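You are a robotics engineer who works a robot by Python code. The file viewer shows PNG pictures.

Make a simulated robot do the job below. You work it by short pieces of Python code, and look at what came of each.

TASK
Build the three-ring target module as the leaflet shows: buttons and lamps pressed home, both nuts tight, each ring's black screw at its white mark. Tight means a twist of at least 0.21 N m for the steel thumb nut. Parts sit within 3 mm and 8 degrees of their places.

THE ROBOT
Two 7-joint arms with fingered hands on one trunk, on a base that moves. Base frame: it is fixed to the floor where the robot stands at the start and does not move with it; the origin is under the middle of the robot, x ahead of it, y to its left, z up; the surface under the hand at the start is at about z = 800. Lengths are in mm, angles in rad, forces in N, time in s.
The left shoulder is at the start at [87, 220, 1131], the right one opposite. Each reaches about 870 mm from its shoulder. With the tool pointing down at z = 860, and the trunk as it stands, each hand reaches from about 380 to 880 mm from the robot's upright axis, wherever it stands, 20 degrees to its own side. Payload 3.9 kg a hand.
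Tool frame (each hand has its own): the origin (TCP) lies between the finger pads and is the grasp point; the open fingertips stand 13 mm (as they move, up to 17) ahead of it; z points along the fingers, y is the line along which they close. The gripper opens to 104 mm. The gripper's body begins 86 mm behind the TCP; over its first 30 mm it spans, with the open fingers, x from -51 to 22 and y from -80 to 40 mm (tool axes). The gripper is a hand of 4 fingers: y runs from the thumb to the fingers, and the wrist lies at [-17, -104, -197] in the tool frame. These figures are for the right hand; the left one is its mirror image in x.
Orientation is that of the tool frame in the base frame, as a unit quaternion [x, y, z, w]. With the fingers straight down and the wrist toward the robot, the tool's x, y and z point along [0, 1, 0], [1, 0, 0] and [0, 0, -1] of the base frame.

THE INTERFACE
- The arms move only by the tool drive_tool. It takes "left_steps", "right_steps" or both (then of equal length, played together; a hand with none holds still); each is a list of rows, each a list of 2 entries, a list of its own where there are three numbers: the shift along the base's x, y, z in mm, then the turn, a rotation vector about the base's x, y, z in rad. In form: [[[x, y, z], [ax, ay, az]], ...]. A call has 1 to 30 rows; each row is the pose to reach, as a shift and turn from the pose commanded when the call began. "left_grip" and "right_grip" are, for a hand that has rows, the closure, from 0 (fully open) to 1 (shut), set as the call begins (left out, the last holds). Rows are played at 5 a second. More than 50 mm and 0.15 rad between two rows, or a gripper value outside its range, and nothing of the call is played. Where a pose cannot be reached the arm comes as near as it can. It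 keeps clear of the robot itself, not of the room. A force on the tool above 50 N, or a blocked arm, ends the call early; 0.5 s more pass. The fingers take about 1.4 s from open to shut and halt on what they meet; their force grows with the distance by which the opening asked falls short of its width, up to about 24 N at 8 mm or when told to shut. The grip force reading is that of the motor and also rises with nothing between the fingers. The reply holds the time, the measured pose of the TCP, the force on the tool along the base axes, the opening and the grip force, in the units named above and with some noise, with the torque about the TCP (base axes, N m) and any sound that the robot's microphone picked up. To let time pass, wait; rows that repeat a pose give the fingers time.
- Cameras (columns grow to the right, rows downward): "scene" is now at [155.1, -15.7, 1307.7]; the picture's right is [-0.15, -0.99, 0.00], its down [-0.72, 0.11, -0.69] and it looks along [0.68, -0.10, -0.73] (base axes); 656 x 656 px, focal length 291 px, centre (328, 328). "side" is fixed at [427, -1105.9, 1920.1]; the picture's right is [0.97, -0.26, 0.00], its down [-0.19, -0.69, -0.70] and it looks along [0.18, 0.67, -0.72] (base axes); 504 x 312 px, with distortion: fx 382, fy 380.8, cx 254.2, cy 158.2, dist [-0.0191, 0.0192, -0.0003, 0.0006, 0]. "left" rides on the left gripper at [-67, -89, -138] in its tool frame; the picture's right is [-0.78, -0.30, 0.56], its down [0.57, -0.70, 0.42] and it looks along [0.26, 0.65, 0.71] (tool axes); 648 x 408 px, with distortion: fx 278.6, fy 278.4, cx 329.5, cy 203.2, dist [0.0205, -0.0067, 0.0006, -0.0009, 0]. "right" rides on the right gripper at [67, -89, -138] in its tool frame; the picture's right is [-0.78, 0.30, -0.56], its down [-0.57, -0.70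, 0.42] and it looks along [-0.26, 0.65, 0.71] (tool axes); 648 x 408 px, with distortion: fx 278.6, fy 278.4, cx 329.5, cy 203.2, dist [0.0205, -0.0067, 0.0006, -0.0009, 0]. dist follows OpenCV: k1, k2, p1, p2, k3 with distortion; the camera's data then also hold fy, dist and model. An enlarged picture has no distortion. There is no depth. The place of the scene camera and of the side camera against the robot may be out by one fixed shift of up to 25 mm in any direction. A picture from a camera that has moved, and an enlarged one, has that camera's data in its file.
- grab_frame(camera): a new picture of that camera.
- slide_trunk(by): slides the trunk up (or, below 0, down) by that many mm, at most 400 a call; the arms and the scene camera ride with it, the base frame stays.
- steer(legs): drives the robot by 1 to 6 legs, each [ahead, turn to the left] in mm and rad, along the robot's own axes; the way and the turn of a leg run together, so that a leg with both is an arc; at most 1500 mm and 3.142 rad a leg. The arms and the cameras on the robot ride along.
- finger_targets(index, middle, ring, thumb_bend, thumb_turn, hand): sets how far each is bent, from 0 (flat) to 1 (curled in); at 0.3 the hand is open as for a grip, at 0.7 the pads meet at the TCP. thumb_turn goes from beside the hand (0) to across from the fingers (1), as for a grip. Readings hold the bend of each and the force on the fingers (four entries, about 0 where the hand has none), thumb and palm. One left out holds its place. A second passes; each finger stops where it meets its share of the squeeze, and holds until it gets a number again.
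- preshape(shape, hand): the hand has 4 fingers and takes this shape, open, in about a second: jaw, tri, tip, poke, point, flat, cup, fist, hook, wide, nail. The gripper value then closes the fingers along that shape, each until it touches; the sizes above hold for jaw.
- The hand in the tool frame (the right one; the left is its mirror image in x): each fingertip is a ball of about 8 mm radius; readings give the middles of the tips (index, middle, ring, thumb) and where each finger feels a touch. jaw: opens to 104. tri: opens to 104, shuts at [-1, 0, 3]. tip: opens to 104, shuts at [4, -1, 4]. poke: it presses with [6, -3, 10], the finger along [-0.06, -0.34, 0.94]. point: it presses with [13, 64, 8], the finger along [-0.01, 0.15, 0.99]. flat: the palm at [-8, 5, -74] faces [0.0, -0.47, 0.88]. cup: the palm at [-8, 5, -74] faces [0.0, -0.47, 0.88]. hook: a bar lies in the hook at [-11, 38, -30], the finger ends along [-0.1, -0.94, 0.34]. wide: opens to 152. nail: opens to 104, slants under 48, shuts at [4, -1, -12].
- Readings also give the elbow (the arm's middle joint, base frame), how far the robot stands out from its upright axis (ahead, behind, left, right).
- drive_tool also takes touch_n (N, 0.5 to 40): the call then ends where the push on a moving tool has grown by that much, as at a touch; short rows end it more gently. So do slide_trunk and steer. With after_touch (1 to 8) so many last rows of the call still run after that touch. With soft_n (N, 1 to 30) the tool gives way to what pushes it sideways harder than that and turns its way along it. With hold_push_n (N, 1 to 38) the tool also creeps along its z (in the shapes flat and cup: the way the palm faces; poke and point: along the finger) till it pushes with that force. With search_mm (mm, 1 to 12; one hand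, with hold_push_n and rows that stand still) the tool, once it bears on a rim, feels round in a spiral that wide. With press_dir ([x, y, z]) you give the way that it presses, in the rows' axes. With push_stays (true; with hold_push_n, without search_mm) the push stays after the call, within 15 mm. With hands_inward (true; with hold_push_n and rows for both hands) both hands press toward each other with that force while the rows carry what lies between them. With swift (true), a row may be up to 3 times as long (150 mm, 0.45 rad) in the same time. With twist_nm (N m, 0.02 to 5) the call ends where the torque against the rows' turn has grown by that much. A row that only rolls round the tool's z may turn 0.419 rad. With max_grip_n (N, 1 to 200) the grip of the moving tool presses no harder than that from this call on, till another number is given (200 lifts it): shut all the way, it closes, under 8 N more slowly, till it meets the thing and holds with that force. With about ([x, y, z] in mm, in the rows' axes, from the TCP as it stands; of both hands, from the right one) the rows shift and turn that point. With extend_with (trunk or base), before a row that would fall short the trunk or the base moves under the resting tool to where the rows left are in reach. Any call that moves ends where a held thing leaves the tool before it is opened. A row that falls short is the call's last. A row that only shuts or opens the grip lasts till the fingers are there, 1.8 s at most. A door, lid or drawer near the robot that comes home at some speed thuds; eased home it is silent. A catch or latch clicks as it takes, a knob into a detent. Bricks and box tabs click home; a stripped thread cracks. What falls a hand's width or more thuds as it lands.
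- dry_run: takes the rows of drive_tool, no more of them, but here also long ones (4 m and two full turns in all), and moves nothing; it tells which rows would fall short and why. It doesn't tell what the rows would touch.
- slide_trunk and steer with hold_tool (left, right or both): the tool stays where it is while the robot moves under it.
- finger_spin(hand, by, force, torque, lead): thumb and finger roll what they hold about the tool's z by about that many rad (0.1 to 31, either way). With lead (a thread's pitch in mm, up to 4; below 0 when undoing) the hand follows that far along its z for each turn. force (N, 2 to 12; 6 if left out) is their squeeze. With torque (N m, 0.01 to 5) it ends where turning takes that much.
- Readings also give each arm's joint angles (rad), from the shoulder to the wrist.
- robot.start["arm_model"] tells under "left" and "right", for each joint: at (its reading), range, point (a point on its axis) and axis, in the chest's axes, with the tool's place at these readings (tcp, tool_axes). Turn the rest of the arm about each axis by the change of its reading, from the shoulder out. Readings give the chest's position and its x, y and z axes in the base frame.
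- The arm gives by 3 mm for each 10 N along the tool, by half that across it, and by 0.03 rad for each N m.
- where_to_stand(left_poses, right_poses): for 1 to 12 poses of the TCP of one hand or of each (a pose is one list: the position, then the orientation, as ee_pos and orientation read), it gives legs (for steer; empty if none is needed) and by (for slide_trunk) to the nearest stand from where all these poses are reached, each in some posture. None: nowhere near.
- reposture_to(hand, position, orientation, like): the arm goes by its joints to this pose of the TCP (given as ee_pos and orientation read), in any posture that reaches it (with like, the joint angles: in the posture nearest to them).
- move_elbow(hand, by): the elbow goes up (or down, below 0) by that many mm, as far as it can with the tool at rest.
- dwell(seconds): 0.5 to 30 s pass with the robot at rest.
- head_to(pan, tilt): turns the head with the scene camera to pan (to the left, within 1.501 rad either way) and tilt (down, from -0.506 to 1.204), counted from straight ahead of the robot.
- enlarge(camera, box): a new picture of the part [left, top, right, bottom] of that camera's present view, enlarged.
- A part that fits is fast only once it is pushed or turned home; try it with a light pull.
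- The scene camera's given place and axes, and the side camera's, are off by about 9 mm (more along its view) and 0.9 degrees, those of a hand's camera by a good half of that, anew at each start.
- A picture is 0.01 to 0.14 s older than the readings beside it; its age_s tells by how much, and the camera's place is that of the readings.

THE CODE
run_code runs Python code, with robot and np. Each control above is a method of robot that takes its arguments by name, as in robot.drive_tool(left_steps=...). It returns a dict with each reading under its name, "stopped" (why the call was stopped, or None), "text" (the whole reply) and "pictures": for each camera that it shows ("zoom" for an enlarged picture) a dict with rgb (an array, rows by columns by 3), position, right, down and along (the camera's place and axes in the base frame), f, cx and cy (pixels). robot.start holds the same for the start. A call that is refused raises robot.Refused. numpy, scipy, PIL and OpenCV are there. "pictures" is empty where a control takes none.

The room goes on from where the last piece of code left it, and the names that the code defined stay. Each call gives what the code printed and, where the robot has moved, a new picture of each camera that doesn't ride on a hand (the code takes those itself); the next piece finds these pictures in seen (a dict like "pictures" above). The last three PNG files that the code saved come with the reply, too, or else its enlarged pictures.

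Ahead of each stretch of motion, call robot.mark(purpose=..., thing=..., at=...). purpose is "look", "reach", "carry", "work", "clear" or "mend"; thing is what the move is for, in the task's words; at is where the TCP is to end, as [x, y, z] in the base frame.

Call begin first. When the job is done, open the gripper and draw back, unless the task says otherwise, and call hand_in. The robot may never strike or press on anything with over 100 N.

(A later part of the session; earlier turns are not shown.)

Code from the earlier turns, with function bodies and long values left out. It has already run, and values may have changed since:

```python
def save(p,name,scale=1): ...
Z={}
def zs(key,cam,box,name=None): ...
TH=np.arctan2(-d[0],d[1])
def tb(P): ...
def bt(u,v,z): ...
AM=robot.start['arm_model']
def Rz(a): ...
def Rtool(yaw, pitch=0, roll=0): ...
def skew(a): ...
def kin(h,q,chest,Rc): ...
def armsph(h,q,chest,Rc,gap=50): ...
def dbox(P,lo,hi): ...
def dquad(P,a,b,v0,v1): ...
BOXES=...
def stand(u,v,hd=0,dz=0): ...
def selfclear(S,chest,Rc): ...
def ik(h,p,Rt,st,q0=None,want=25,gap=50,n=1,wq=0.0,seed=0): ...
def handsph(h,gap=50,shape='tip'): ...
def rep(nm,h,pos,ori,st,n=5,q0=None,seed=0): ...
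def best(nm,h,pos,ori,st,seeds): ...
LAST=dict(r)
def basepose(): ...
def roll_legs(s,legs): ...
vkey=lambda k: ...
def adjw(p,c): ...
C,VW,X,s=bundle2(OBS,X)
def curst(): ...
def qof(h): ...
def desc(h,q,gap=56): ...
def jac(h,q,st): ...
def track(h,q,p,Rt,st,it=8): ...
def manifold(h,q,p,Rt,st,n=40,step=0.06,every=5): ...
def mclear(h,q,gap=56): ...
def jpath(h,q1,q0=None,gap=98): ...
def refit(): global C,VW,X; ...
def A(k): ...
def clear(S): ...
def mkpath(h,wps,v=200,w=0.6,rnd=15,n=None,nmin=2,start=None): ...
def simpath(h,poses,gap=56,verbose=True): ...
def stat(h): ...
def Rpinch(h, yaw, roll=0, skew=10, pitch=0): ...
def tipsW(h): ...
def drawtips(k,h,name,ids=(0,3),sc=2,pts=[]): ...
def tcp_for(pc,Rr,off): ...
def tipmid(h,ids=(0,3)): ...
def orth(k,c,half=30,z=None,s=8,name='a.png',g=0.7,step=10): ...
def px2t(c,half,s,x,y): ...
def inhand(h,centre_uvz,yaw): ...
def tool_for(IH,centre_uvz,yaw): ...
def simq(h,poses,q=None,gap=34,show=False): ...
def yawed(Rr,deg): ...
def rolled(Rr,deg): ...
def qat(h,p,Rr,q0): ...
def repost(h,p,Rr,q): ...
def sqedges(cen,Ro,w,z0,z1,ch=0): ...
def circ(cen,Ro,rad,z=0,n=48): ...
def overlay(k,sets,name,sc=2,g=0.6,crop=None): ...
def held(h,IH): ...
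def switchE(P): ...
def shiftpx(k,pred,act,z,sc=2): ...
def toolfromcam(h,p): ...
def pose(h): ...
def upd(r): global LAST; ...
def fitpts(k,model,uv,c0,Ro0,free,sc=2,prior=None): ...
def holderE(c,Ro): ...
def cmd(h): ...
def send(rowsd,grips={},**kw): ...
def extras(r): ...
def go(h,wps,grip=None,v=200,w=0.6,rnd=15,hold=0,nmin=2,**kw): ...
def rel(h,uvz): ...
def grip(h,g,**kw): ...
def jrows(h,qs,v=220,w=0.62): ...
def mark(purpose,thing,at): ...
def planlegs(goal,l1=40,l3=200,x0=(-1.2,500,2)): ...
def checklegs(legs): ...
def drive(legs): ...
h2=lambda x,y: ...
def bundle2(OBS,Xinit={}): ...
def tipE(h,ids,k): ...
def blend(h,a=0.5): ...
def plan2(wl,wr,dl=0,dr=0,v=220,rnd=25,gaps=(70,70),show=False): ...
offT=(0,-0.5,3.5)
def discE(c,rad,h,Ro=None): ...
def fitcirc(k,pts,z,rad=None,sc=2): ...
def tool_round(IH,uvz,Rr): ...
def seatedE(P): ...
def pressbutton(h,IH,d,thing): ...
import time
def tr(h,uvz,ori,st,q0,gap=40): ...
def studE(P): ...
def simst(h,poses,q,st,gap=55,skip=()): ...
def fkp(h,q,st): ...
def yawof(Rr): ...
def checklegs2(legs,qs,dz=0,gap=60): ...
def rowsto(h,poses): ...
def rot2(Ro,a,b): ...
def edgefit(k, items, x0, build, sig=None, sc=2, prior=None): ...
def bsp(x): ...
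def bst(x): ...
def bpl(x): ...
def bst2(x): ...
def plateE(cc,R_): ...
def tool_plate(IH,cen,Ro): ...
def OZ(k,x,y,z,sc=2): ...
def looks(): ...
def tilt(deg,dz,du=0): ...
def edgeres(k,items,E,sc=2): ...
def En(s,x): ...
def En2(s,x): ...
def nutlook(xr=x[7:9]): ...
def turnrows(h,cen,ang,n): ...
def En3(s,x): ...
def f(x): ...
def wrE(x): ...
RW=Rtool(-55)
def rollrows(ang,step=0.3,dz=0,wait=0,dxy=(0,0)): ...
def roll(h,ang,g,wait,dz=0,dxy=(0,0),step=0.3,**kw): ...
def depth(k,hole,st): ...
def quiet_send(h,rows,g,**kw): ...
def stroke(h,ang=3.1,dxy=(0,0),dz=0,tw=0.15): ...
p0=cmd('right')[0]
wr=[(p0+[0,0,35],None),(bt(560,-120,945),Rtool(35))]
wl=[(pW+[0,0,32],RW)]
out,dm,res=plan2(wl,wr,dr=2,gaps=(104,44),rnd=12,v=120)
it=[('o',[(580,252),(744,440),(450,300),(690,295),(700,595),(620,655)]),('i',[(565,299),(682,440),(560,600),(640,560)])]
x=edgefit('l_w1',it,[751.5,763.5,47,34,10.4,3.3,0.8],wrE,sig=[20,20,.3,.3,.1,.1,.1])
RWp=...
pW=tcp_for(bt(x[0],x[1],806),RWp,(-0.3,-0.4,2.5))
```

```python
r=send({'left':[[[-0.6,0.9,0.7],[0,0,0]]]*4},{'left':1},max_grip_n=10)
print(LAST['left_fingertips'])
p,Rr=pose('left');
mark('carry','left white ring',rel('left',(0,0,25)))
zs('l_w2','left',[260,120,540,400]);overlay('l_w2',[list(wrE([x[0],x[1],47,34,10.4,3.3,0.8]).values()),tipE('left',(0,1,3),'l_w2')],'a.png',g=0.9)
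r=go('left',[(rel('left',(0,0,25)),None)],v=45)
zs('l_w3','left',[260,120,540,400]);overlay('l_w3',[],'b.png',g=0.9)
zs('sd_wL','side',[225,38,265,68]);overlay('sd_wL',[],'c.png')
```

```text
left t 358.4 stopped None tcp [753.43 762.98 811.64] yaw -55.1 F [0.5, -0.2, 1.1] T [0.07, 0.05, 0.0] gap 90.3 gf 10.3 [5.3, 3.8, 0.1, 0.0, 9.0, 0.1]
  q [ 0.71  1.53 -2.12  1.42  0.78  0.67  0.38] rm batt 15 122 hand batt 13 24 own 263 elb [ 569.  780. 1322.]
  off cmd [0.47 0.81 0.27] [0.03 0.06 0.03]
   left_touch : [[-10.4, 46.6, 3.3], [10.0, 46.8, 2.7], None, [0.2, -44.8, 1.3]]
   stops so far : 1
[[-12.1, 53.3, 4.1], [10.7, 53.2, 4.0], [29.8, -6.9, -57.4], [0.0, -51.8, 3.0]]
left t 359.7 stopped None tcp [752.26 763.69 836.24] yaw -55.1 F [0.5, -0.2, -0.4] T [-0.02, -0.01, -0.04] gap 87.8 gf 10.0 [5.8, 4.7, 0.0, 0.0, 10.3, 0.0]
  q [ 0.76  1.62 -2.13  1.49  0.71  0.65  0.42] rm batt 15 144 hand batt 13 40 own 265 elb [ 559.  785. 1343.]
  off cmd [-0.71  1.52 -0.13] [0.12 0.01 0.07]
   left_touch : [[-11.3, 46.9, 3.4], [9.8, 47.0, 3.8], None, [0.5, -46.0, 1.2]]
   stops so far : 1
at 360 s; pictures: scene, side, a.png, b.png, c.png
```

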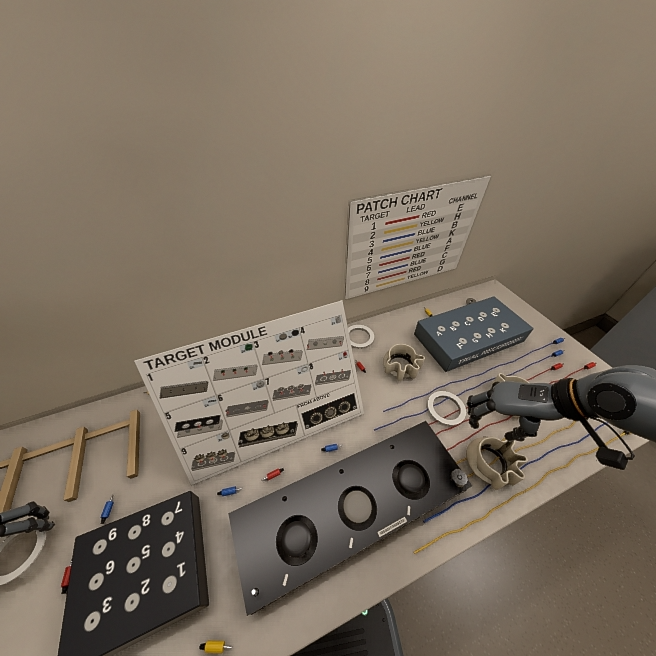

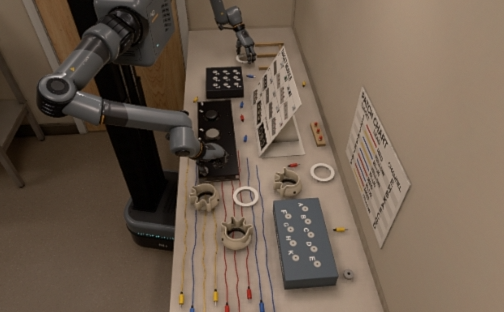

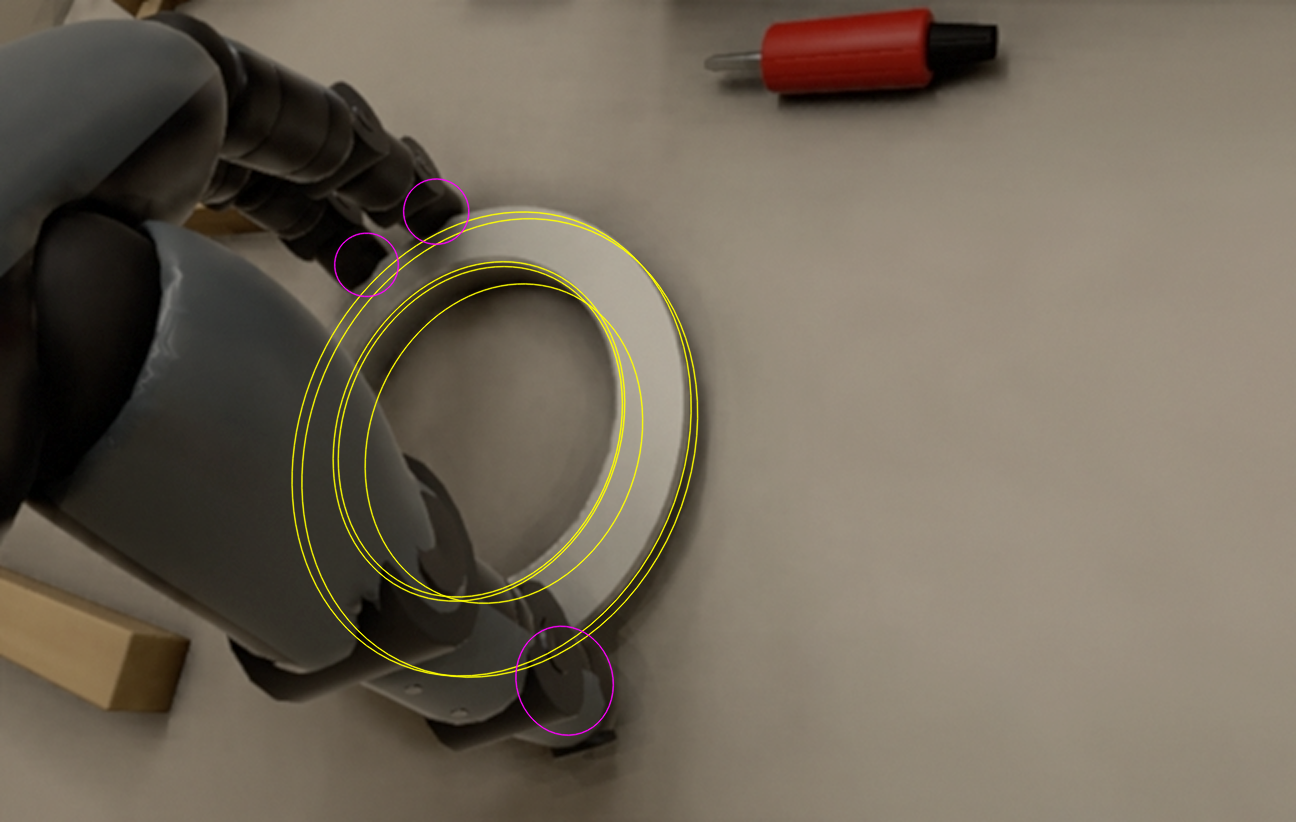

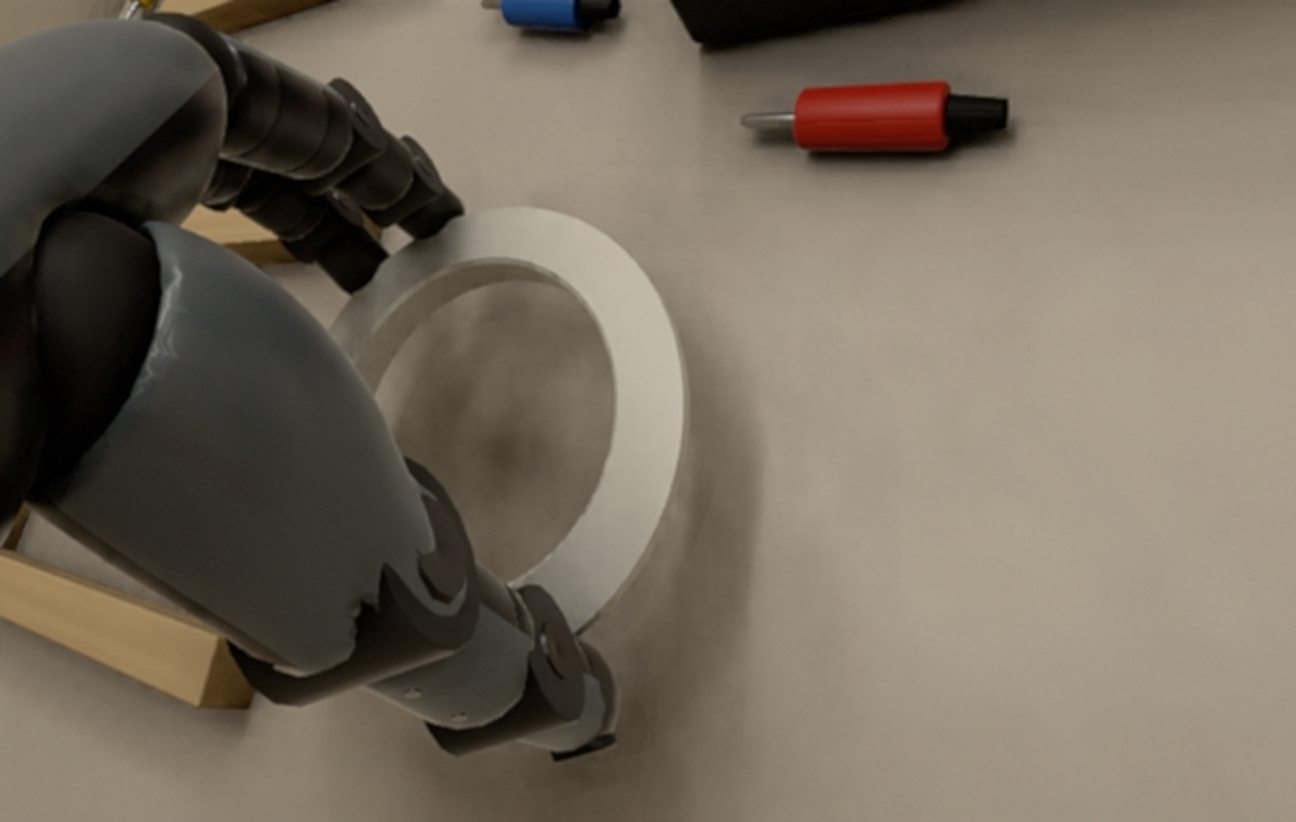

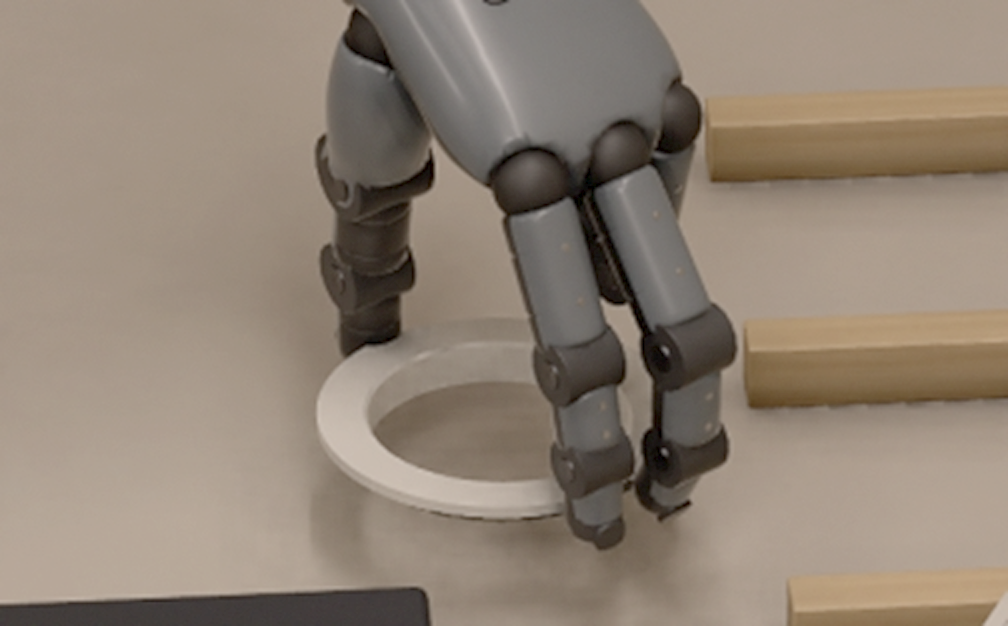

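```python
IHw=inhand('left',(752.3,763.7,835),0)
print(OZ('sd_lamp',457,116,835),OZ('sd_lamp',493,217,835),OZ('sd_lamp',529,321,835),OZ('sd_nR',473,298,816))
print({k:tb(X[k]).round(1) for k in X if k.lower().startswith(('lamp','led','nut'))})
offR=np.array([4.5,-1.2,3.5])
def handclear(h,P,Rr,gap,off,skip=('table','lamps')):
    p=P-Rr@off;H=handsph(h,gap);W=np.array([[-17 if h=='right' else 17,-104,-197,46]],float);H=np.vstack([H,W]);H[:,:3]=H[:,:3]@Rr.T+p;D=clear(H)
    k=min((k for k in D if k not in skip),key=lambda k:D[k].min());return round(D[k].min()),k,int(D[k].argmin())
for v in (204,159,114):
    res=[]
    for yaw in range(60,181,10):
        for roll_ in range(-45,1,5):
            for pit in (-10,0,10):
                res.append((handclear('right',bt(1013.5,v,827),Rpinch('right',yaw,roll_,pitch=pit),24,offR),yaw,roll_,pit))
    res.sort(key=lambda t:-t[0][0]);print(v,res[:6]);print('   level:',[t for t in res if t[3]==0 and t[2]>=-25][:8])
for yaw in range(-120,130,15):
    print(yaw,handclear('right',bt(960,-492,811.5),Rtool(yaw),44,np.array(offT)),end=' | ')
```

```text
[1010.62  202.09  835.  ] [1011.    157.15  835.  ] [1011.08  112.62  835.  ] [ 959.25 -497.93  816.  ]
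{'lamp1': array([1011.7,  203.5,  833.9]), 'lamp2': array([1011.8,  158.6,  833.8]), 'lamp3': array([1011.8,  113.7,  833.9]), 'nutL': array([778.1, 517.9, 816.4])}
204 [((32, 'wall', 17), 120, -35, 0), ((31, 'wall', 17), 120, -40, -10), ((30, 'prop', 0), 110, -40, -10), ((29, 'prop', 6), 120, -30, 10), ((28, 'wall', 17), 110, -35, -10), ((28, 'prop', 11), 120, -45, -10)]
   level: [((21, 'prop', 6), 110, -25, 0), ((20, 'wall', 0), 120, -25, 0), ((18, 'wall', 17), 110, -20, 0), ((12, 'wall', 0), 110, -15, 0), ((7, 'wall', 18), 120, -20, 0), ((4, 'prop', 6), 100, -15, 0), ((4, 'wall', 15), 100, -10, 0), ((-2, 'prop', 6), 100, -25, 0)]
159 [((33, 'wall', 17), 110, -40, -10), ((32, 'wall', 17), 120, -35, 0), ((31, 'wall', 17), 110, -35, 0), ((31, 'wall', 17), 120, -40, -10), ((31, 'prop', 11), 120, -30, 10), ((28, 'wall', 15), 100, -35, -10)]
   level: [((22, 'wall', 17), 110, -25, 0), ((20, 'wall', 0), 120, -25, 0), ((19, 'wall', 15), 100, -25, 0), ((18, 'wall', 17), 110, -20, 0), ((14, 'wall', 15), 100, -20, 0), ((12, 'wall', 0), 110, -15, 0), ((10, 'wall', 15), 90, -20, 0), ((9, 'leaf', 18), 90, -25, 0)]
114 [((32, 'wall', 17), 120, -35, 0), ((31, 'wall', 17), 110, -35, 0), ((31, 'prop', 11), 120, -30, 10), ((30, 'r3', 6), 100, -40, -10), ((30, 'wall', 15), 100, -35, 0), ((29, 'prop', 11), 130, -40, 0)]
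   level: [((22, 'wall', 17), 110, -25, 0), ((20, 'wall', 0), 120, -25, 0), ((19, 'wall', 15), 100, -25, 0), ((18, 'wall', 17), 110, -20, 0), ((15, 'wall', 15), 90, -25, 0), ((14, 'wall', 15), 100, -20, 0), ((12, 'wall', 0), 110, -15, 0), ((10, 'wall', 15), 90, -20, 0)]
-120 (-37, 'wall', 6) | -105 (-20, 'wall', 6) | -90 (-6, 'rec', 15) | -75 (2, 'rec', 17) | -60 (6, 'rec', 9) | -45 (-3, 'rec', 9) | -30 (-11, 'rec', 9) | -15 (-15, 'rec', 9) | 0 (-16, 'rec', 9) | 15 (-15, 'rec', 9) | 30 (-11, 'rec', 9) | 45 (-3, 'rec', 9) | 60 (7, 'rec', 9) | 75 (18, 'rec', 9) | 90 (19, 'rec', 12) | 105 (8, 'rec', 12) | 120 (-10, 'wall', 18) |
at 360 s; pictures: none, as the robot has not moved
```

```python
loR,hiR=np.array(AM['right']['range']).T
def evalq(h,q,st,gap):
    S,J,p,Rt=armsph(h,q,*st,gap);D=clear(S);D['table'][16:]=1e3;D.pop('lamps');k=min(D,key=lambda k:D[k].min())
    l,h_=np.array(AM[h]['range']).T
    return round(D[k].min()),k,int(D[k].argmin()),round(selfclear(S[2:],*st).min()),round(float(np.minimum(q-l,h_-q).min()),2)
def bestman(h,p,Rr,st,seeds,gap):
    out=[]
    for q0 in seeds:
        q,e=track(h,np.array(q0,float),p,Rr,st,40)
        if e>1: continue
        for qq in manifold(h,q,p,Rr,st,n=30,step=0.1,every=3): out.append((evalq(h,qq,st,gap),qq))
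    out=[o for o in out if o[0][3]>20 and o[0][4]>0.05]
    return sorted(out,key=lambda o:-o[0][0])
def srange(h,P,st,q0,y0):
    q,e=track(h,np.array(q0,float),P,Rtool(y0),st,40)
    if e>1: return None
    lim=[]
    for sg in(-1,1):
        qq=q;y=y0
        while abs(y-y0)<200:
            q1,e=track(h,qq,P,Rtool(y+sg*6),st,5);ev=evalq(h,q1,st,40)
            if e>1 or ev[3]<50 or q1[3]<0.35 or ev[4]<0.03: break
            qq=q1;y+=sg*6
        lim.append(y)
    return lim
seedsR=[[0.75,0.65,-0.75,1.2,1.25,-0.85,-0.9],[0.9,0.9,-1.9,1.2,0.3,0.6,0.3]]
t0=time.time()
for stn in [(300,-50,35),(300,-90,50),(295,-130,60),(300,-20,25),(295,-60,55)]:
  for dz in (60,140):
    st=stand(*stn,dz);print(stn,dz,'shoulder',tb(st[0]+st[1]@[87,-220,8]).round())
    for nm,P,Rr,off,gap in (('lamp3',bt(1013.5,204,827),Rpinch('right',118,-33),offR,24),('nutR',bt(959,-496,811.5),Rtool(72),np.array(offT),44)):
        o=bestman('right',P-Rr@off,Rr,st,seedsR,gap);print('   ',nm,len(o),[(a,b.round(2).tolist()) for a,b in o[:1]])
    print('    studL range',srange('right',bt(520,379,856),st,[0.8,0.3,-1.2,1.4,0.8,-0.9,-0.3],120))
print(time.time()-t0)
```

```text
(300, -50, 35) 60 shoulder [ 497. -180. 1191.]
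    lamp3 35 [((30, 'wall', 33, 217, 0.66), [1.28, 0.96, -1.9, 1.24, 0.39, 0.22, 0.51])]
    nutR 8 [((17, 'rec', 25, 264, 0.24), [0.56, 1.49, -2.33, 0.57, 0.8, 1.41, 0.78])]
    studL range [60, 204]
(300, -50, 35) 140 shoulder [ 497. -180. 1271.]
    lamp3 33 [((30, 'wall', 33, 198, 0.87), [1.03, 0.78, -1.7, 0.94, 0.19, 0.3, 0.54])]
    nutR 0 []
    studL range [90, 186]
(300, -90, 50) 60 shoulder [ 524. -165. 1191.]
    lamp3 39 [((30, 'wall', 33, 243, 0.87), [1.06, 1.29, -1.7, 1.43, 0.47, 0.12, 0.37])]
    nutR 10 [((17, 'rec', 25, 270, 0.24), [0.25, 1.63, -2.33, 0.83, 1.11, 1.44, 0.6])]
    studL range [36, 222]
(300, -90, 50) 140 shoulder [ 524. -165. 1271.]
    lamp3 36 [((30, 'wall', 33, 229, 1.09), [0.81, 1.09, -1.48, 1.18, 0.29, 0.17, 0.4])]
    nutR 0 []
    studL range [66, 198]
(295, -130, 60) 60 shoulder [ 529. -165. 1191.]
    lamp3 42 [((30, 'wall', 33, 254, 1.12), [0.78, 1.42, -1.42, 1.4, 0.18, 0.14, 0.64])]
    nutR 10 [((17, 'rec', 25, 270, 0.23), [0.02, 1.61, -2.33, 0.93, 1.33, 1.51, 0.52])]
    studL range [12, 222]
(295, -130, 60) 140 shoulder [ 529. -165. 1271.]
    lamp3 36 [((30, 'wall', 33, 240, 1.15), [0.6, 1.2, -1.26, 1.19, 0.22, 0.17, 0.45])]
    nutR 21 [((17, 'rec', 25, 247, 0.28), [-0.23, 1.22, -2.29, 0.4, 1.58, 1.5, 0.69])]
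    studL range [48, 198]
(300, -20, 25) 60 shoulder [ 472. -183. 1191.]
    lamp3 32 [((30, 'wall', 33, 197, 0.58), [1.36, 0.73, -1.99, 1.07, 0.37, 0.32, 0.57])]
    nutR 0 []
    studL range [72, 192]
(300, -20, 25) 140 shoulder [ 472. -183. 1271.]
    lamp3 32 [((30, 'leaf', 9, 168, 0.62), [1.06, 0.52, -1.67, 0.65, -0.05, 0.46, 0.7])]
    nutR 0 []
    studL range [96, 174]
(295, -60, 55) 60 shoulder [ 525. -115. 1191.]
    lamp3 40 [((30, 'wall', 33, 257, 1.01), [0.76, 1.47, -1.43, 1.51, 0.3, 0.16, 0.47])]
    nutR 0 []
    studL range [30, 252]
(295, -60, 55) 140 shoulder [ 525. -115. 1271.]
    lamp3 35 [((30, 'wall', 33, 244, 1.24), [0.55, 1.25, -1.23, 1.28, 0.19, 0.2, 0.42])]
    nutR 0 []
    studL range [54, 294]
11.297792911529541
at 360 s; pictures: none, as the robot has not moved
```

```python
def relto(stn,a,l,z):
    hd=np.radians(stn[2]);return bt(stn[0]+a*np.cos(hd)-l*np.sin(hd),stn[1]+a*np.sin(hd)+l*np.cos(hd),z)
Mnow=basepose();B2=np.array([295,-125,54.])
pl=cmd('left')[0]
wl=[(pl+[0,0,45],None),(relto(Mnow,375,440,925),None)]
wr=[(relto(Mnow,290,-440,950),Rtool(25))]
print(tb(wl[-1][0]),tb(wr[-1][0]))
out,dm,res=plan2(wl,wr,gaps=(94,44),rnd=15,v=150)
qs={h:res[h]['q'] for h in res}
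for l1,l3 in ((-90,80),(-130,100),(-60,60)):
    legs=planlegs(B2,l1=l1,l3=l3,x0=(1.7,-450,-0.5));print(np.round(legs,2).tolist(),checklegs2(legs,qs,0,94));print(roll_legs(basepose(),legs)[::10].round().tolist())
```

```text
[770.93 664.57 925.  ] [ 464.43 -164.69  950.  ]
rows 9 arms apart 565
left {'q': array([ 1.  ,  1.87, -2.1 ,  1.9 ,  0.38,  0.36,  0.72]), 'emax': np.float64(0.0), 'clear': 41, 'own': 263, 'dq': np.float64(0.07)}
right {'q': array([-1.09,  1.24,  0.47,  2.19,  1.76, -0.65, -0.9 ]), 'emax': np.float64(0.0), 'clear': 85, 'own': 243, 'dq': np.float64(0.12)}
[[-90.0, 1.9], [-487.19, 0.0], [80.0, -0.7]] {'left': (88, 'box', 29, (289, 336, -6)), 'right': (27, 'leaf', 31, (246, 318, 53))}
[[294.0, 335.0, -13.0], [277.0, 336.0, 9.0], [260.0, 329.0, 31.0], [246.0, 318.0, 53.0], [239.0, 301.0, 75.0], [238.0, 276.0, 94.0], [245.0, 179.0, 94.0], [252.0, 81.0, 94.0], [260.0, -16.0, 94.0], [267.0, -113.0, 94.0], [273.0, -199.0, 94.0], [274.0, -183.0, 85.0], [276.0, -167.0, 77.0], [281.0, -152.0, 69.0], [287.0, -137.0, 61.0]]
[[-130.0, 1.95], [-485.18, 0.0], [100.0, -0.75]] {'left': (88, 'box', 29, (286, 337, -6)), 'right': (35, 'leaf', 31, (277, -160, 71))}
[[294.0, 335.0, -13.0], [268.0, 336.0, 10.0], [244.0, 327.0, 32.0], [225.0, 309.0, 54.0], [214.0, 285.0, 77.0], [214.0, 253.0, 97.0], [226.0, 156.0, 97.0], [237.0, 60.0, 97.0], [249.0, -36.0, 97.0], [260.0, -133.0, 97.0], [270.0, -218.0, 96.0], [270.0, -198.0, 87.0], [272.0, -178.0, 79.0], [277.0, -158.0, 70.0], [285.0, -140.0, 62.0]]
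[[-60.0, 1.87], [-484.17, 0.0], [60.0, -0.67]] {'left': (89, 'box', 29, (291, 336, -6)), 'right': (13, 'leaf', 31, (263, 324, 52))}
[[295.0, 335.0, -13.0], [283.0, 335.0, 9.0], [272.0, 331.0, 30.0], [263.0, 324.0, 52.0], [257.0, 313.0, 73.0], [256.0, 293.0, 93.0], [261.0, 196.0, 93.0], [265.0, 99.0, 93.0], [270.0, 2.0, 93.0], [274.0, -94.0, 93.0], [278.0, -180.0, 92.0], [278.0, -168.0, 84.0], [280.0, -156.0, 76.0], [284.0, -145.0, 69.0], [289.0, -134.0, 61.0]]
at 360 s; pictures: none, as the robot has not moved
```

```python
import inspect
print(wl); print(wr)
print({k:len(v) for k,v in out.items()})
print(basepose())
```

```text
[(array([859.86, 639.15, 881.37]), None), (array([862.81, 539.95, 925.  ]), None)]
[(array([ 434.08, -233.23,  950.  ]), array([[-0.28,  0.96,  0.  ],
       [ 0.96,  0.28,  0.  ],
       [ 0.  ,  0.  , -1.  ]]))]
{'left': 9, 'right': 9}
[296.16 334.69 -14.77]
at 360 s; pictures: none, as the robot has not moved
```

```python
import dis
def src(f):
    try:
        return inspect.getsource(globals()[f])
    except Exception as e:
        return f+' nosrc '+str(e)
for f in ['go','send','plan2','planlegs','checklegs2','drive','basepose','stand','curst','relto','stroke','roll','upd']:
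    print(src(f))
print(BOXES)
print(B2)
```

```text
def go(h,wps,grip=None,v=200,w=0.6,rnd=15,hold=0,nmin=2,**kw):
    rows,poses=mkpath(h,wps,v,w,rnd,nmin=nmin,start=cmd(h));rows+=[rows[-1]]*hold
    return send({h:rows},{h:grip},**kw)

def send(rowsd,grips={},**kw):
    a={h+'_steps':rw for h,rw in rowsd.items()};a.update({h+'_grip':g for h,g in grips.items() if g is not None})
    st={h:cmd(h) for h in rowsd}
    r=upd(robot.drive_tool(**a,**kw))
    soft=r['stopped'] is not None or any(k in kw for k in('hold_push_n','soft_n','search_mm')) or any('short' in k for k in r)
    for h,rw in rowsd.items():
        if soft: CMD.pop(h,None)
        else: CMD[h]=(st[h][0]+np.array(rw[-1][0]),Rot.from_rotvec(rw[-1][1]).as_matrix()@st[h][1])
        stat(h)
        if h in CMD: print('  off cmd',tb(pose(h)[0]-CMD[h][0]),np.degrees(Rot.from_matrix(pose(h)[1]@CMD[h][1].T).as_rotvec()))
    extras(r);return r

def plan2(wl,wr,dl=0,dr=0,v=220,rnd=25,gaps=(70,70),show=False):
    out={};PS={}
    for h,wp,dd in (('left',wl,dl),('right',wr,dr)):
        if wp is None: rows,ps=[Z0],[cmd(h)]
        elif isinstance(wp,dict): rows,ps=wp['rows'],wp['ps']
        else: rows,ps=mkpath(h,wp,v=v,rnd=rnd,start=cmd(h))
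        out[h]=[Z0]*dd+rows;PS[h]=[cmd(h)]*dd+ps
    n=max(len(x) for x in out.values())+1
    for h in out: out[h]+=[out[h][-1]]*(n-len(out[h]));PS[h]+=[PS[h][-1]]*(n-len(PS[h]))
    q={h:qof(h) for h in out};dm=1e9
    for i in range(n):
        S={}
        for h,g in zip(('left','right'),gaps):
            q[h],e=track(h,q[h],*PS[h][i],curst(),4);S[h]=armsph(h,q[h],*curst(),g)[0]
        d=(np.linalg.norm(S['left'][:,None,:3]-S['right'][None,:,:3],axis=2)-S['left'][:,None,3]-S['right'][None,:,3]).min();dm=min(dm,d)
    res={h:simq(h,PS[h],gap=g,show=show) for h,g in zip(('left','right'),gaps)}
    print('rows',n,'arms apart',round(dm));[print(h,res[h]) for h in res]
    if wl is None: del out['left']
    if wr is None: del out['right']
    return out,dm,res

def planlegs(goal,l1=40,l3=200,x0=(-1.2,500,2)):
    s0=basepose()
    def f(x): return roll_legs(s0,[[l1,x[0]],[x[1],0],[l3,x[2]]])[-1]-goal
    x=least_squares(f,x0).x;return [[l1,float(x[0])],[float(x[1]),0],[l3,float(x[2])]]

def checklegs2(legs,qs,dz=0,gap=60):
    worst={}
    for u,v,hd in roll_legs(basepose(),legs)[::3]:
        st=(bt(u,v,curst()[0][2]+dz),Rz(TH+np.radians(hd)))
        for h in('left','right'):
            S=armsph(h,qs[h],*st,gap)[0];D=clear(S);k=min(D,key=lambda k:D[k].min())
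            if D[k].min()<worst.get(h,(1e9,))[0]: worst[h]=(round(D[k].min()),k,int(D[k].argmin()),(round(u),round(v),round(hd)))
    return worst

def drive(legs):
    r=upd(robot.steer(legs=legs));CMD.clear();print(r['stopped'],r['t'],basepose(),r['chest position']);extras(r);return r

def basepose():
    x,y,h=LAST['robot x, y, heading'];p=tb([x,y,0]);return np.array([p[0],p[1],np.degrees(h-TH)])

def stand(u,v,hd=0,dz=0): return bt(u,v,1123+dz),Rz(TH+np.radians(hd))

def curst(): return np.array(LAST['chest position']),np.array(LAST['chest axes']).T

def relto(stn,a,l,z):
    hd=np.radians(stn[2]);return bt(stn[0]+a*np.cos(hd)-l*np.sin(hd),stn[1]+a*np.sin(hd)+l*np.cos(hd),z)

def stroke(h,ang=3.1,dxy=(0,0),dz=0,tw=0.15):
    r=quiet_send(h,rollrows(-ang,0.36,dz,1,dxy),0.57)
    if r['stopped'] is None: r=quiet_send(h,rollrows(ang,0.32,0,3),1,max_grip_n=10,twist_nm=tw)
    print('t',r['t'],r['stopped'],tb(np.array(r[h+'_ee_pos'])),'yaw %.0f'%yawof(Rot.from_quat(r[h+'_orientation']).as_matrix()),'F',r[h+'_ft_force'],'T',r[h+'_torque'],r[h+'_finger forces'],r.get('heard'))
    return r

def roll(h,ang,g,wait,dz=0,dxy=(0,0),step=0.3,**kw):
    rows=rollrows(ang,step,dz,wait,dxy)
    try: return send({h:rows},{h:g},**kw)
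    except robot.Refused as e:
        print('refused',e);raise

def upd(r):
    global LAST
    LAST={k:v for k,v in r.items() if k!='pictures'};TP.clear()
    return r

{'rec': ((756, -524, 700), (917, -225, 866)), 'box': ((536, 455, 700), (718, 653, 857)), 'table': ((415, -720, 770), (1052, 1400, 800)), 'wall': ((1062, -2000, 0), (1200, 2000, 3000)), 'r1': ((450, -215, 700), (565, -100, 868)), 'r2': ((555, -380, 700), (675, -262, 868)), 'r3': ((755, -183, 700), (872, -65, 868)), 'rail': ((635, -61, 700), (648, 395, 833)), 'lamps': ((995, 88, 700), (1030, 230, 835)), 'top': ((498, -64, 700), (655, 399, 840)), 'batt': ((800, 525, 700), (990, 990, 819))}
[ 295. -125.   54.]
at 360 s; pictures: none, as the robot has not moved
```

```python
from PIL import Image
for c in ['scene','side','left']:
    r=robot.grab_frame(camera=c)
    im=r['pictures'][c]['rgb']
    Image.fromarray(im).resize((im.shape[1]*2 if c!='scene' else 984, im.shape[0]*2 if c!='scene' else 984),Image.LANCZOS).save(f'cur_{c}.png')
print(r['text'])
```

```text
taken
at 360 s; pictures: cur_scene.png, cur_side.png, cur_left.png
```

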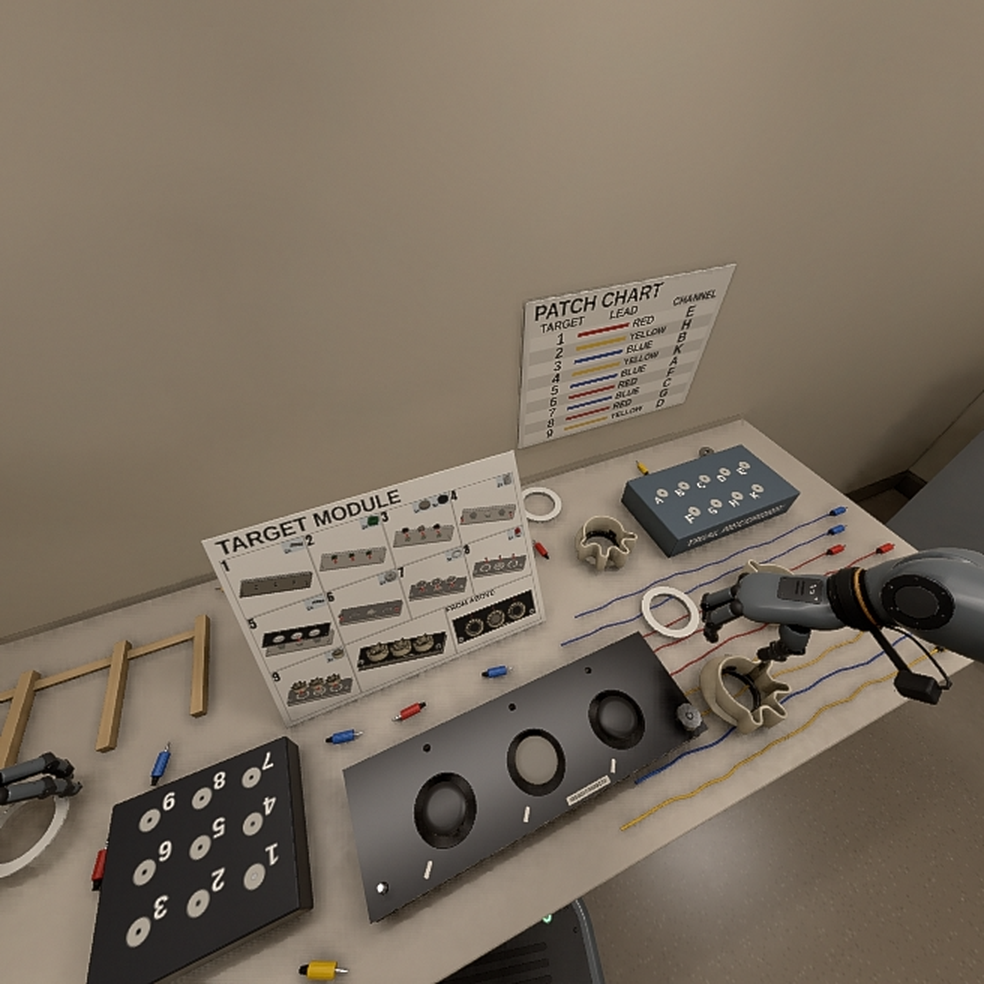

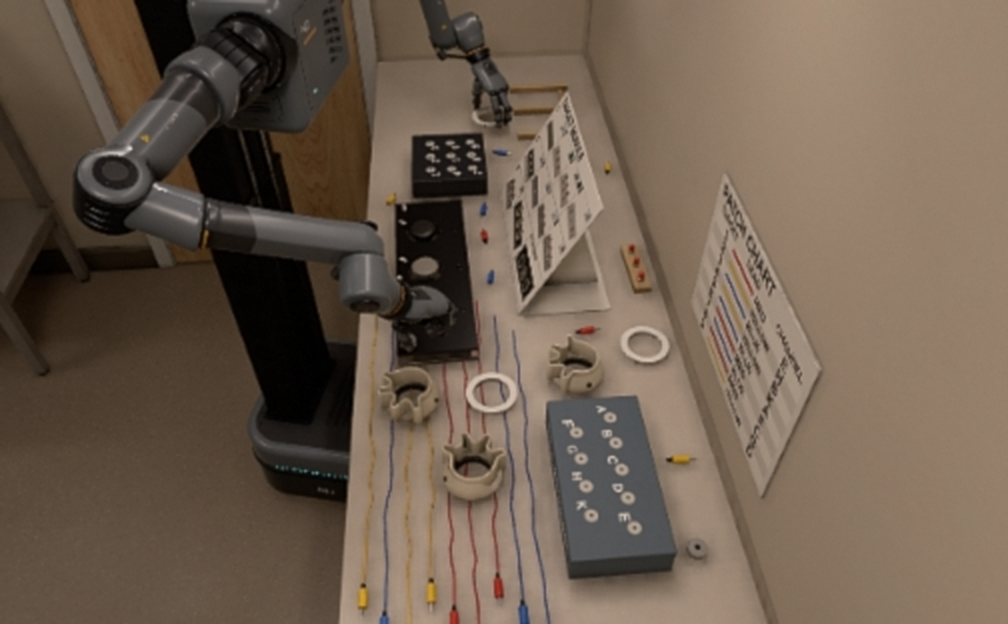

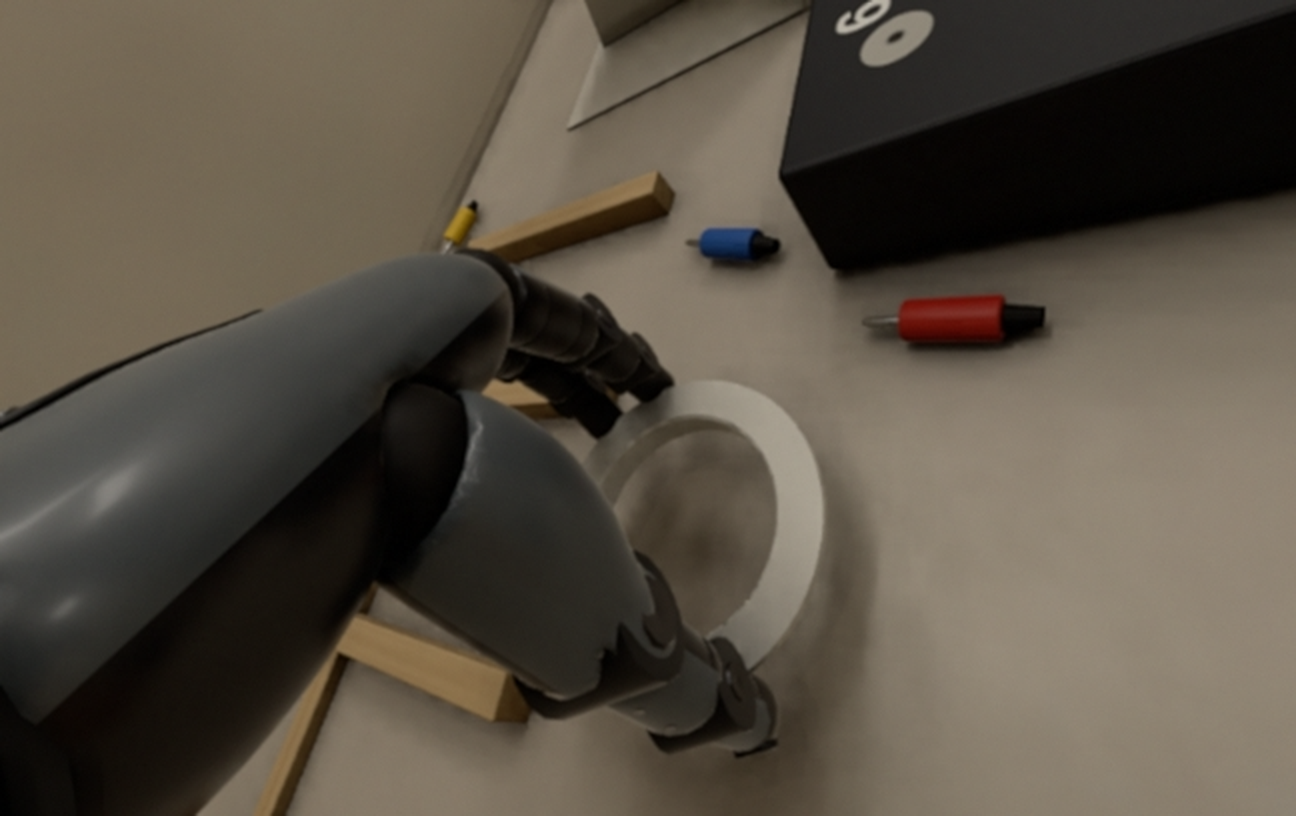

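```python
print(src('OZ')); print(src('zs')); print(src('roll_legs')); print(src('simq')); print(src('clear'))
k='side_now'
zs(k,'side',[0,0,252,156],'side_tl.png')
zs('side_now2','side',[0,78,252,234],'side_ml.png')
```

```text
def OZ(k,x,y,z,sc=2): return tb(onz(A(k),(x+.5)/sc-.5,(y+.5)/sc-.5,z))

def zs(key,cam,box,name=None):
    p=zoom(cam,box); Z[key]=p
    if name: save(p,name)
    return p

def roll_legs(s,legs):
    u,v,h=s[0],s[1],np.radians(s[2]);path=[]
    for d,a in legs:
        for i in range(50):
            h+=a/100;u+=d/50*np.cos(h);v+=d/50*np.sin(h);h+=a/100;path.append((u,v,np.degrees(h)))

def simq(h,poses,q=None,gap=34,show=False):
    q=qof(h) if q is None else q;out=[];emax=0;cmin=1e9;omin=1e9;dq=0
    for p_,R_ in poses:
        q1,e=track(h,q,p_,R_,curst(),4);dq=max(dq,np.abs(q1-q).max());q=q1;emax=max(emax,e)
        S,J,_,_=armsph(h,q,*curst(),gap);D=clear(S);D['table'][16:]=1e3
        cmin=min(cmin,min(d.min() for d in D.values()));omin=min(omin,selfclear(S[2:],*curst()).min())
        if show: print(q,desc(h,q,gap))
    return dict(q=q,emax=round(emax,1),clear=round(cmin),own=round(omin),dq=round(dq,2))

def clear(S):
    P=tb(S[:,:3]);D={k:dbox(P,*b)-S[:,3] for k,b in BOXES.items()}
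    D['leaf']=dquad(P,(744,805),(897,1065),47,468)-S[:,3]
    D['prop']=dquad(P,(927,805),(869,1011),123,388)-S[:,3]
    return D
at 360 s; pictures: side_tl.png, side_ml.png
```

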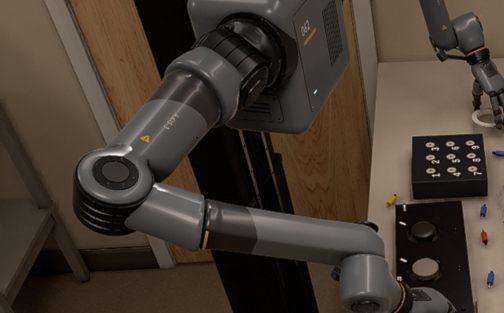

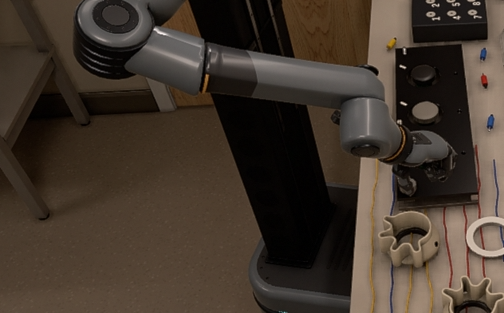

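```python
print('table leg',OZ('side_now2',44,217,0,sc=1))
print('wall foot',OZ('side_now2',160,112,0,sc=1))
legs=planlegs(B2,l1=-130,l3=100,x0=(1.7,-450,-0.5));print(legs)
for pr,yw in (((464,-165,950),25),((455,-150,985),25),((440,-140,985),20),((450,-130,1000),25)):
    wr=[(bt(*pr),Rtool(yw,0,0))]
    out,dm,res=plan2(wl,wr,gaps=(94,45))
    print(pr,checklegs2(legs,{h:res[h]['q'] for h in res},0,60))
    # extent of the left arm to the back of the room
    umin=1e9;vmax=-1e9
    for u,v,hd in roll_legs(basepose(),legs)[::3]:
        st=(bt(u,v,curst()[0][2]),Rz(TH+np.radians(hd)))
        S=armsph('left',res['left']['q'],*st,94)[0];P=tb(S[:,:3]);umin=min(umin,(P[:,0]-S[:,3]).min());vmax=max(vmax,(P[:,1]+S[:,3]).max())
    print(umin,vmax)
print(yawof(cmd('right')[1]), tb(cmd('left')[0]))
```

```text
Traceback (most recent call last):
  File "code188", line 1, in <module>
    print('table leg',OZ('side_now2',44,217,0,sc=1))
                      ~~^^^^^^^^^^^^^^^^^^^^^^^^^^^
  File "code138", line 1, in OZ
    def OZ(k,x,y,z,sc=2): return tb(onz(A(k),(x+.5)/sc-.5,(y+.5)/sc-.5,z))
                                        ~^^^
  File "code38", line 12, in A
    q=adj(Z[k],C[camof(k)])
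                 ~~~~~^^^
  File "code11", line 11, in <lambda>
    camof=lambda k:{'sc':'scene','sd':'side','l':'left','r':'right'}[k.split('_')[0]]
                   ~~~~~~~~~~~~~~~~~~~~~~~~~~~~~~~~~~~~~~~~~~~~~~~~~^^^^^^^^^^^^^^^^^
KeyError: 'side'
at 360 s; pictures: none, as the robot has not moved
```

```python
Z['sd_now2']=Z['side_now2']
print('table leg',OZ('sd_now2',44,217,0,sc=1))
print('wall foot',OZ('sd_now2',160,112,0,sc=1))
legs=planlegs(B2,l1=-130,l3=100,x0=(1.7,-450,-0.5));print(legs)
for pr,yw in (((464,-165,950),25),((455,-150,985),25),((440,-140,985),20),((450,-130,1000),25)):
    wr=[(bt(*pr),Rtool(yw,0,0))]
    out,dm,res=plan2(wl,wr,gaps=(94,45))
    print(pr,checklegs2(legs,{h:res[h]['q'] for h in res},0,60))
    umin=1e9;vmax=-1e9
    for u,v,hd in roll_legs(basepose(),legs)[::3]:
        st=(bt(u,v,curst()[0][2]),Rz(TH+np.radians(hd)))
        S=armsph('left',res['left']['q'],*st,94)[0];P=tb(S[:,:3]);umin=min(umin,(P[:,0]-S[:,3]).min());vmax=max(vmax,(P[:,1]+S[:,3]).max())
    print(umin,vmax)
print(yawof(cmd('right')[1]), tb(cmd('left')[0]))
```

```text
table leg [-735.86  732.      0.  ]
wall foot [-462.8  1217.92    0.  ]
[[-130, 1.9473814522642066], [-485.18277596544635, 0], [100, -0.7471668887627685]]
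rows 7 arms apart 565
left {'q': array([ 1.  ,  1.87, -2.11,  1.9 ,  0.38,  0.36,  0.72]), 'emax': np.float64(0.0), 'clear': 44, 'own': 263, 'dq': np.float64(0.1)}
right {'q': array([-1.09,  1.25,  0.47,  2.19,  1.77, -0.65, -0.9 ]), 'emax': np.float64(0.0), 'clear': 86, 'own': 243, 'dq': np.float64(0.15)}
(464, -165, 950) {'left': (92, 'box', 29, (286, 337, -6)), 'right': (35, 'leaf', 31, (277, -160, 71))}
-394.21190692175253 989.4503989702528
rows 7 arms apart 559
left {'q': array([ 1.  ,  1.87, -2.11,  1.9 ,  0.38,  0.36,  0.72]), 'emax': np.float64(0.0), 'clear': 44, 'own': 263, 'dq': np.float64(0.1)}
right {'q': array([-1.15,  1.12,  0.61,  2.31,  1.71, -0.77, -0.84]), 'emax': np.float64(13.4), 'clear': 90, 'own': 228, 'dq': np.float64(0.19)}
(455, -150, 985) {'left': (92, 'box', 29, (286, 337, -6)), 'right': (66, 'leaf', 31, (277, -160, 71))}
-394.21190692175253 989.4503989702528
rows 7 arms apart 551
left {'q': array([ 1.  ,  1.87, -2.11,  1.9 ,  0.38,  0.36,  0.72]), 'emax': np.float64(0.0), 'clear': 44, 'own': 263, 'dq': np.float64(0.1)}
right {'q': array([-1.15,  0.96,  0.59,  2.38,  1.56, -0.81, -0.75]), 'emax': np.float64(29.4), 'clear': 90, 'own': 207, 'dq': np.float64(0.22)}
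(440, -140, 985) {'left': (92, 'box', 29, (286, 337, -6)), 'right': (79, 'leaf', 31, (275, -166, 74))}
-394.21190692175253 989.4503989702528
rows 7 arms apart 554
left {'q': array([ 1.  ,  1.87, -2.11,  1.9 ,  0.38,  0.36,  0.72]), 'emax': np.float64(0.0), 'clear': 44, 'own': 263, 'dq': np.float64(0.1)}
right {'q': array([-1.15,  1.01,  0.64,  2.4 ,  1.63, -0.85, -0.79]), 'emax': np.float64(21.5), 'clear': 91, 'own': 214, 'dq': np.float64(0.22)}
(450, -130, 1000) {'left': (92, 'box', 29, (286, 337, -6)), 'right': (90, 'leaf', 31, (277, -160, 71))}
-394.21190692175253 989.4503989702528
35.00000000000002 [752.97 762.17 836.37]
at 360 s; pictures: none, as the robot has not moved
```

```python
import io,contextlib
for pr,yw in (((464,-165,970),25),((464,-165,970),15),((480,-150,970),25),((480,-150,970),15),((500,-140,975),20),((500,-140,975),10),((470,-155,975),10),((520,-135,985),10)):
    wr=[(bt(*pr),Rtool(yw,0,0))]
    with contextlib.redirect_stdout(io.StringIO()):
        out,dm,res=plan2(wl,wr,gaps=(94,45))
    print(pr,yw,res['right']['q'],res['right']['emax'],checklegs2(legs,{h:res[h]['q'] for h in res},0,60)['right'])
print(robot.start['arm_model']['right'].keys() if isinstance(robot.start['arm_model']['right'],dict) else '')
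print(robot.start['arm_model']['right'])
```

```text
(464, -165, 970) 25 [-1.13  1.22  0.55  2.22  1.77 -0.7  -0.88] 0.0 (44, 'leaf', 31, (277, -160, 71))
(464, -165, 970) 15 [-1.15  1.16  0.53  2.29  1.56 -0.62 -0.62] 14.4 (41, 'leaf', 31, (275, -166, 74))
(480, -150, 970) 25 [-1.11  1.27  0.52  2.26  1.71 -0.65 -0.79] 0.0 (47, 'leaf', 31, (279, -155, 69))
(480, -150, 970) 15 [-1.15  1.23  0.49  2.32  1.48 -0.55 -0.49] 11.0 (44, 'leaf', 31, (279, -155, 69))
(500, -140, 975) 20 [-1.11  1.32  0.48  2.31  1.54 -0.55 -0.53] 0.0 (44, 'leaf', 31, (281, -149, 66))
(500, -140, 975) 10 [-1.14  1.28  0.43  2.36  1.23 -0.49 -0.17] 0.0 (43, 'leaf', 31, (279, -155, 69))
(470, -155, 975) 10 [-1.15  1.12  0.5   2.35  1.38 -0.59 -0.4 ] 16.3 (46, 'leaf', 31, (277, -160, 71))
(520, -135, 985) 10 [-1.09  1.31  0.42  2.37  1.19 -0.51 -0.08] 0.0 (40, 'leaf', 31, (281, -149, 66))
dict_keys(['at', 'range', 'point', 'axis', 'slides', 'tcp', 'tool_axes'])
{'at': [0.50213, 0.65118, 0.0733, 2.20714, 0.65607, -1.97187, 0.45693], 'range': [[-1.15192, 2.96706], [-0.40143, 2.56563], [-2.56563, 2.56563], [0.03491, 2.51327], [-2.86234, 2.86234], [-2.00713, 2.00713], [-3.00197, 3.00197]], 'point': [[69.8, -153.5, 0.1], [79.7, -222.3, 2.5], [118.9, -271.9, -56.9], [236.1, -385.2, -180.5], [308.5, -353.1, -99.9], [428.6, -314.1, 104.0], [461.7, -314.1, 60.1]], 'axis': [[-0.0001, -0.9553, 0.2956], [-0.8765, -0.1422, -0.4599], [0.452, -0.5719, -0.6846], [-0.2294, -0.8161, 0.5304], [0.4246, 0.4064, 0.809], [0.3524, -0.8973, 0.2657], [0.602, 0.0, -0.7985]], 'slides': [False, False, False, False, False, False, False], 'tcp': [533.1, -297.4, -92.5], 'tool_axes': [[-0.0002, 1.0, -0.0002], [1.0, 0.0002, 0.0002], [0.0002, -0.0002, -1.0]]}
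at 360 s; pictures: none, as the robot has not moved
```

```python
wr=[(bt(480,-152,975),Rtool(28,0,0))]
out,dm,res=plan2(wl,wr,gaps=(94,45))
print(checklegs2(legs,{h:res[h]['q'] for h in res},0,60))
mark('reach','second thumb nut',bt(959,-497,860))
r=send(out)
print(qof('left'),qof('right'))
print(checklegs2(legs,{h:qof(h) for h in res},0,60))
```

```text
rows 7 arms apart 566
left {'q': array([ 1.  ,  1.87, -2.11,  1.9 ,  0.38,  0.36,  0.72]), 'emax': np.float64(0.0), 'clear': 44, 'own': 263, 'dq': np.float64(0.1)}
right {'q': array([-1.09,  1.26,  0.54,  2.24,  1.76, -0.71, -0.86]), 'emax': np.float64(0.0), 'clear': 89, 'own': 245, 'dq': np.float64(0.15)}
{'left': (92, 'box', 29, (286, 337, -6)), 'right': (49, 'leaf', 31, (279, -155, 69))}
left t 361.3 stopped None tcp [770.9  666.74 925.96] yaw -55.0 F [-0.9, 0.5, -0.4] T [-0.01, -0.01, 0.04] gap 87.8 gf 9.7 [5.8, 4.6, 0.1, 0.1, 10.3, 0.0]
  q [ 0.98  1.89 -2.08  1.9   0.34  0.36  0.76] rm box 15 196 hand box 10 93 own 262 elb [ 518.  795. 1402.]
  off cmd [-0.03  2.17  0.96] [0.18 0.02 0.12]
right t 361.3 stopped None tcp [ 478.88 -152.64  974.1 ] yaw 27.5 F [-0.4, 0.0, 0.2] T [0.03, 0.01, 0.01] gap 45.1 gf 0.1 [0.0, 0.1, 0.1, 0.1, 0.0, 0.0]
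  q [-1.02  1.16  0.53  2.25  1.68 -0.81 -0.83] ] arm r1 15 218 hand r1 10 114 own 236 elb [  85.  -99. 1298.]
  off cmd [-1.12 -0.64 -0.9 ] [-0.15 -0.06 -0.49]
   left_touch : [[-10.6, 45.8, 3.3], [9.5, 46.0, 3.8], None, [-0.1, -46.8, 0.9]]
   stops so far : 1
[ 0.98  1.89 -2.08  1.9   0.34  0.36  0.76] [-1.02  1.16  0.53  2.25  1.68 -0.81 -0.83]
{'left': (93, 'box', 29, (286, 337, -6)), 'right': (48, 'leaf', 31, (279, -155, 69))}
at 361 s; pictures: scene, side
```

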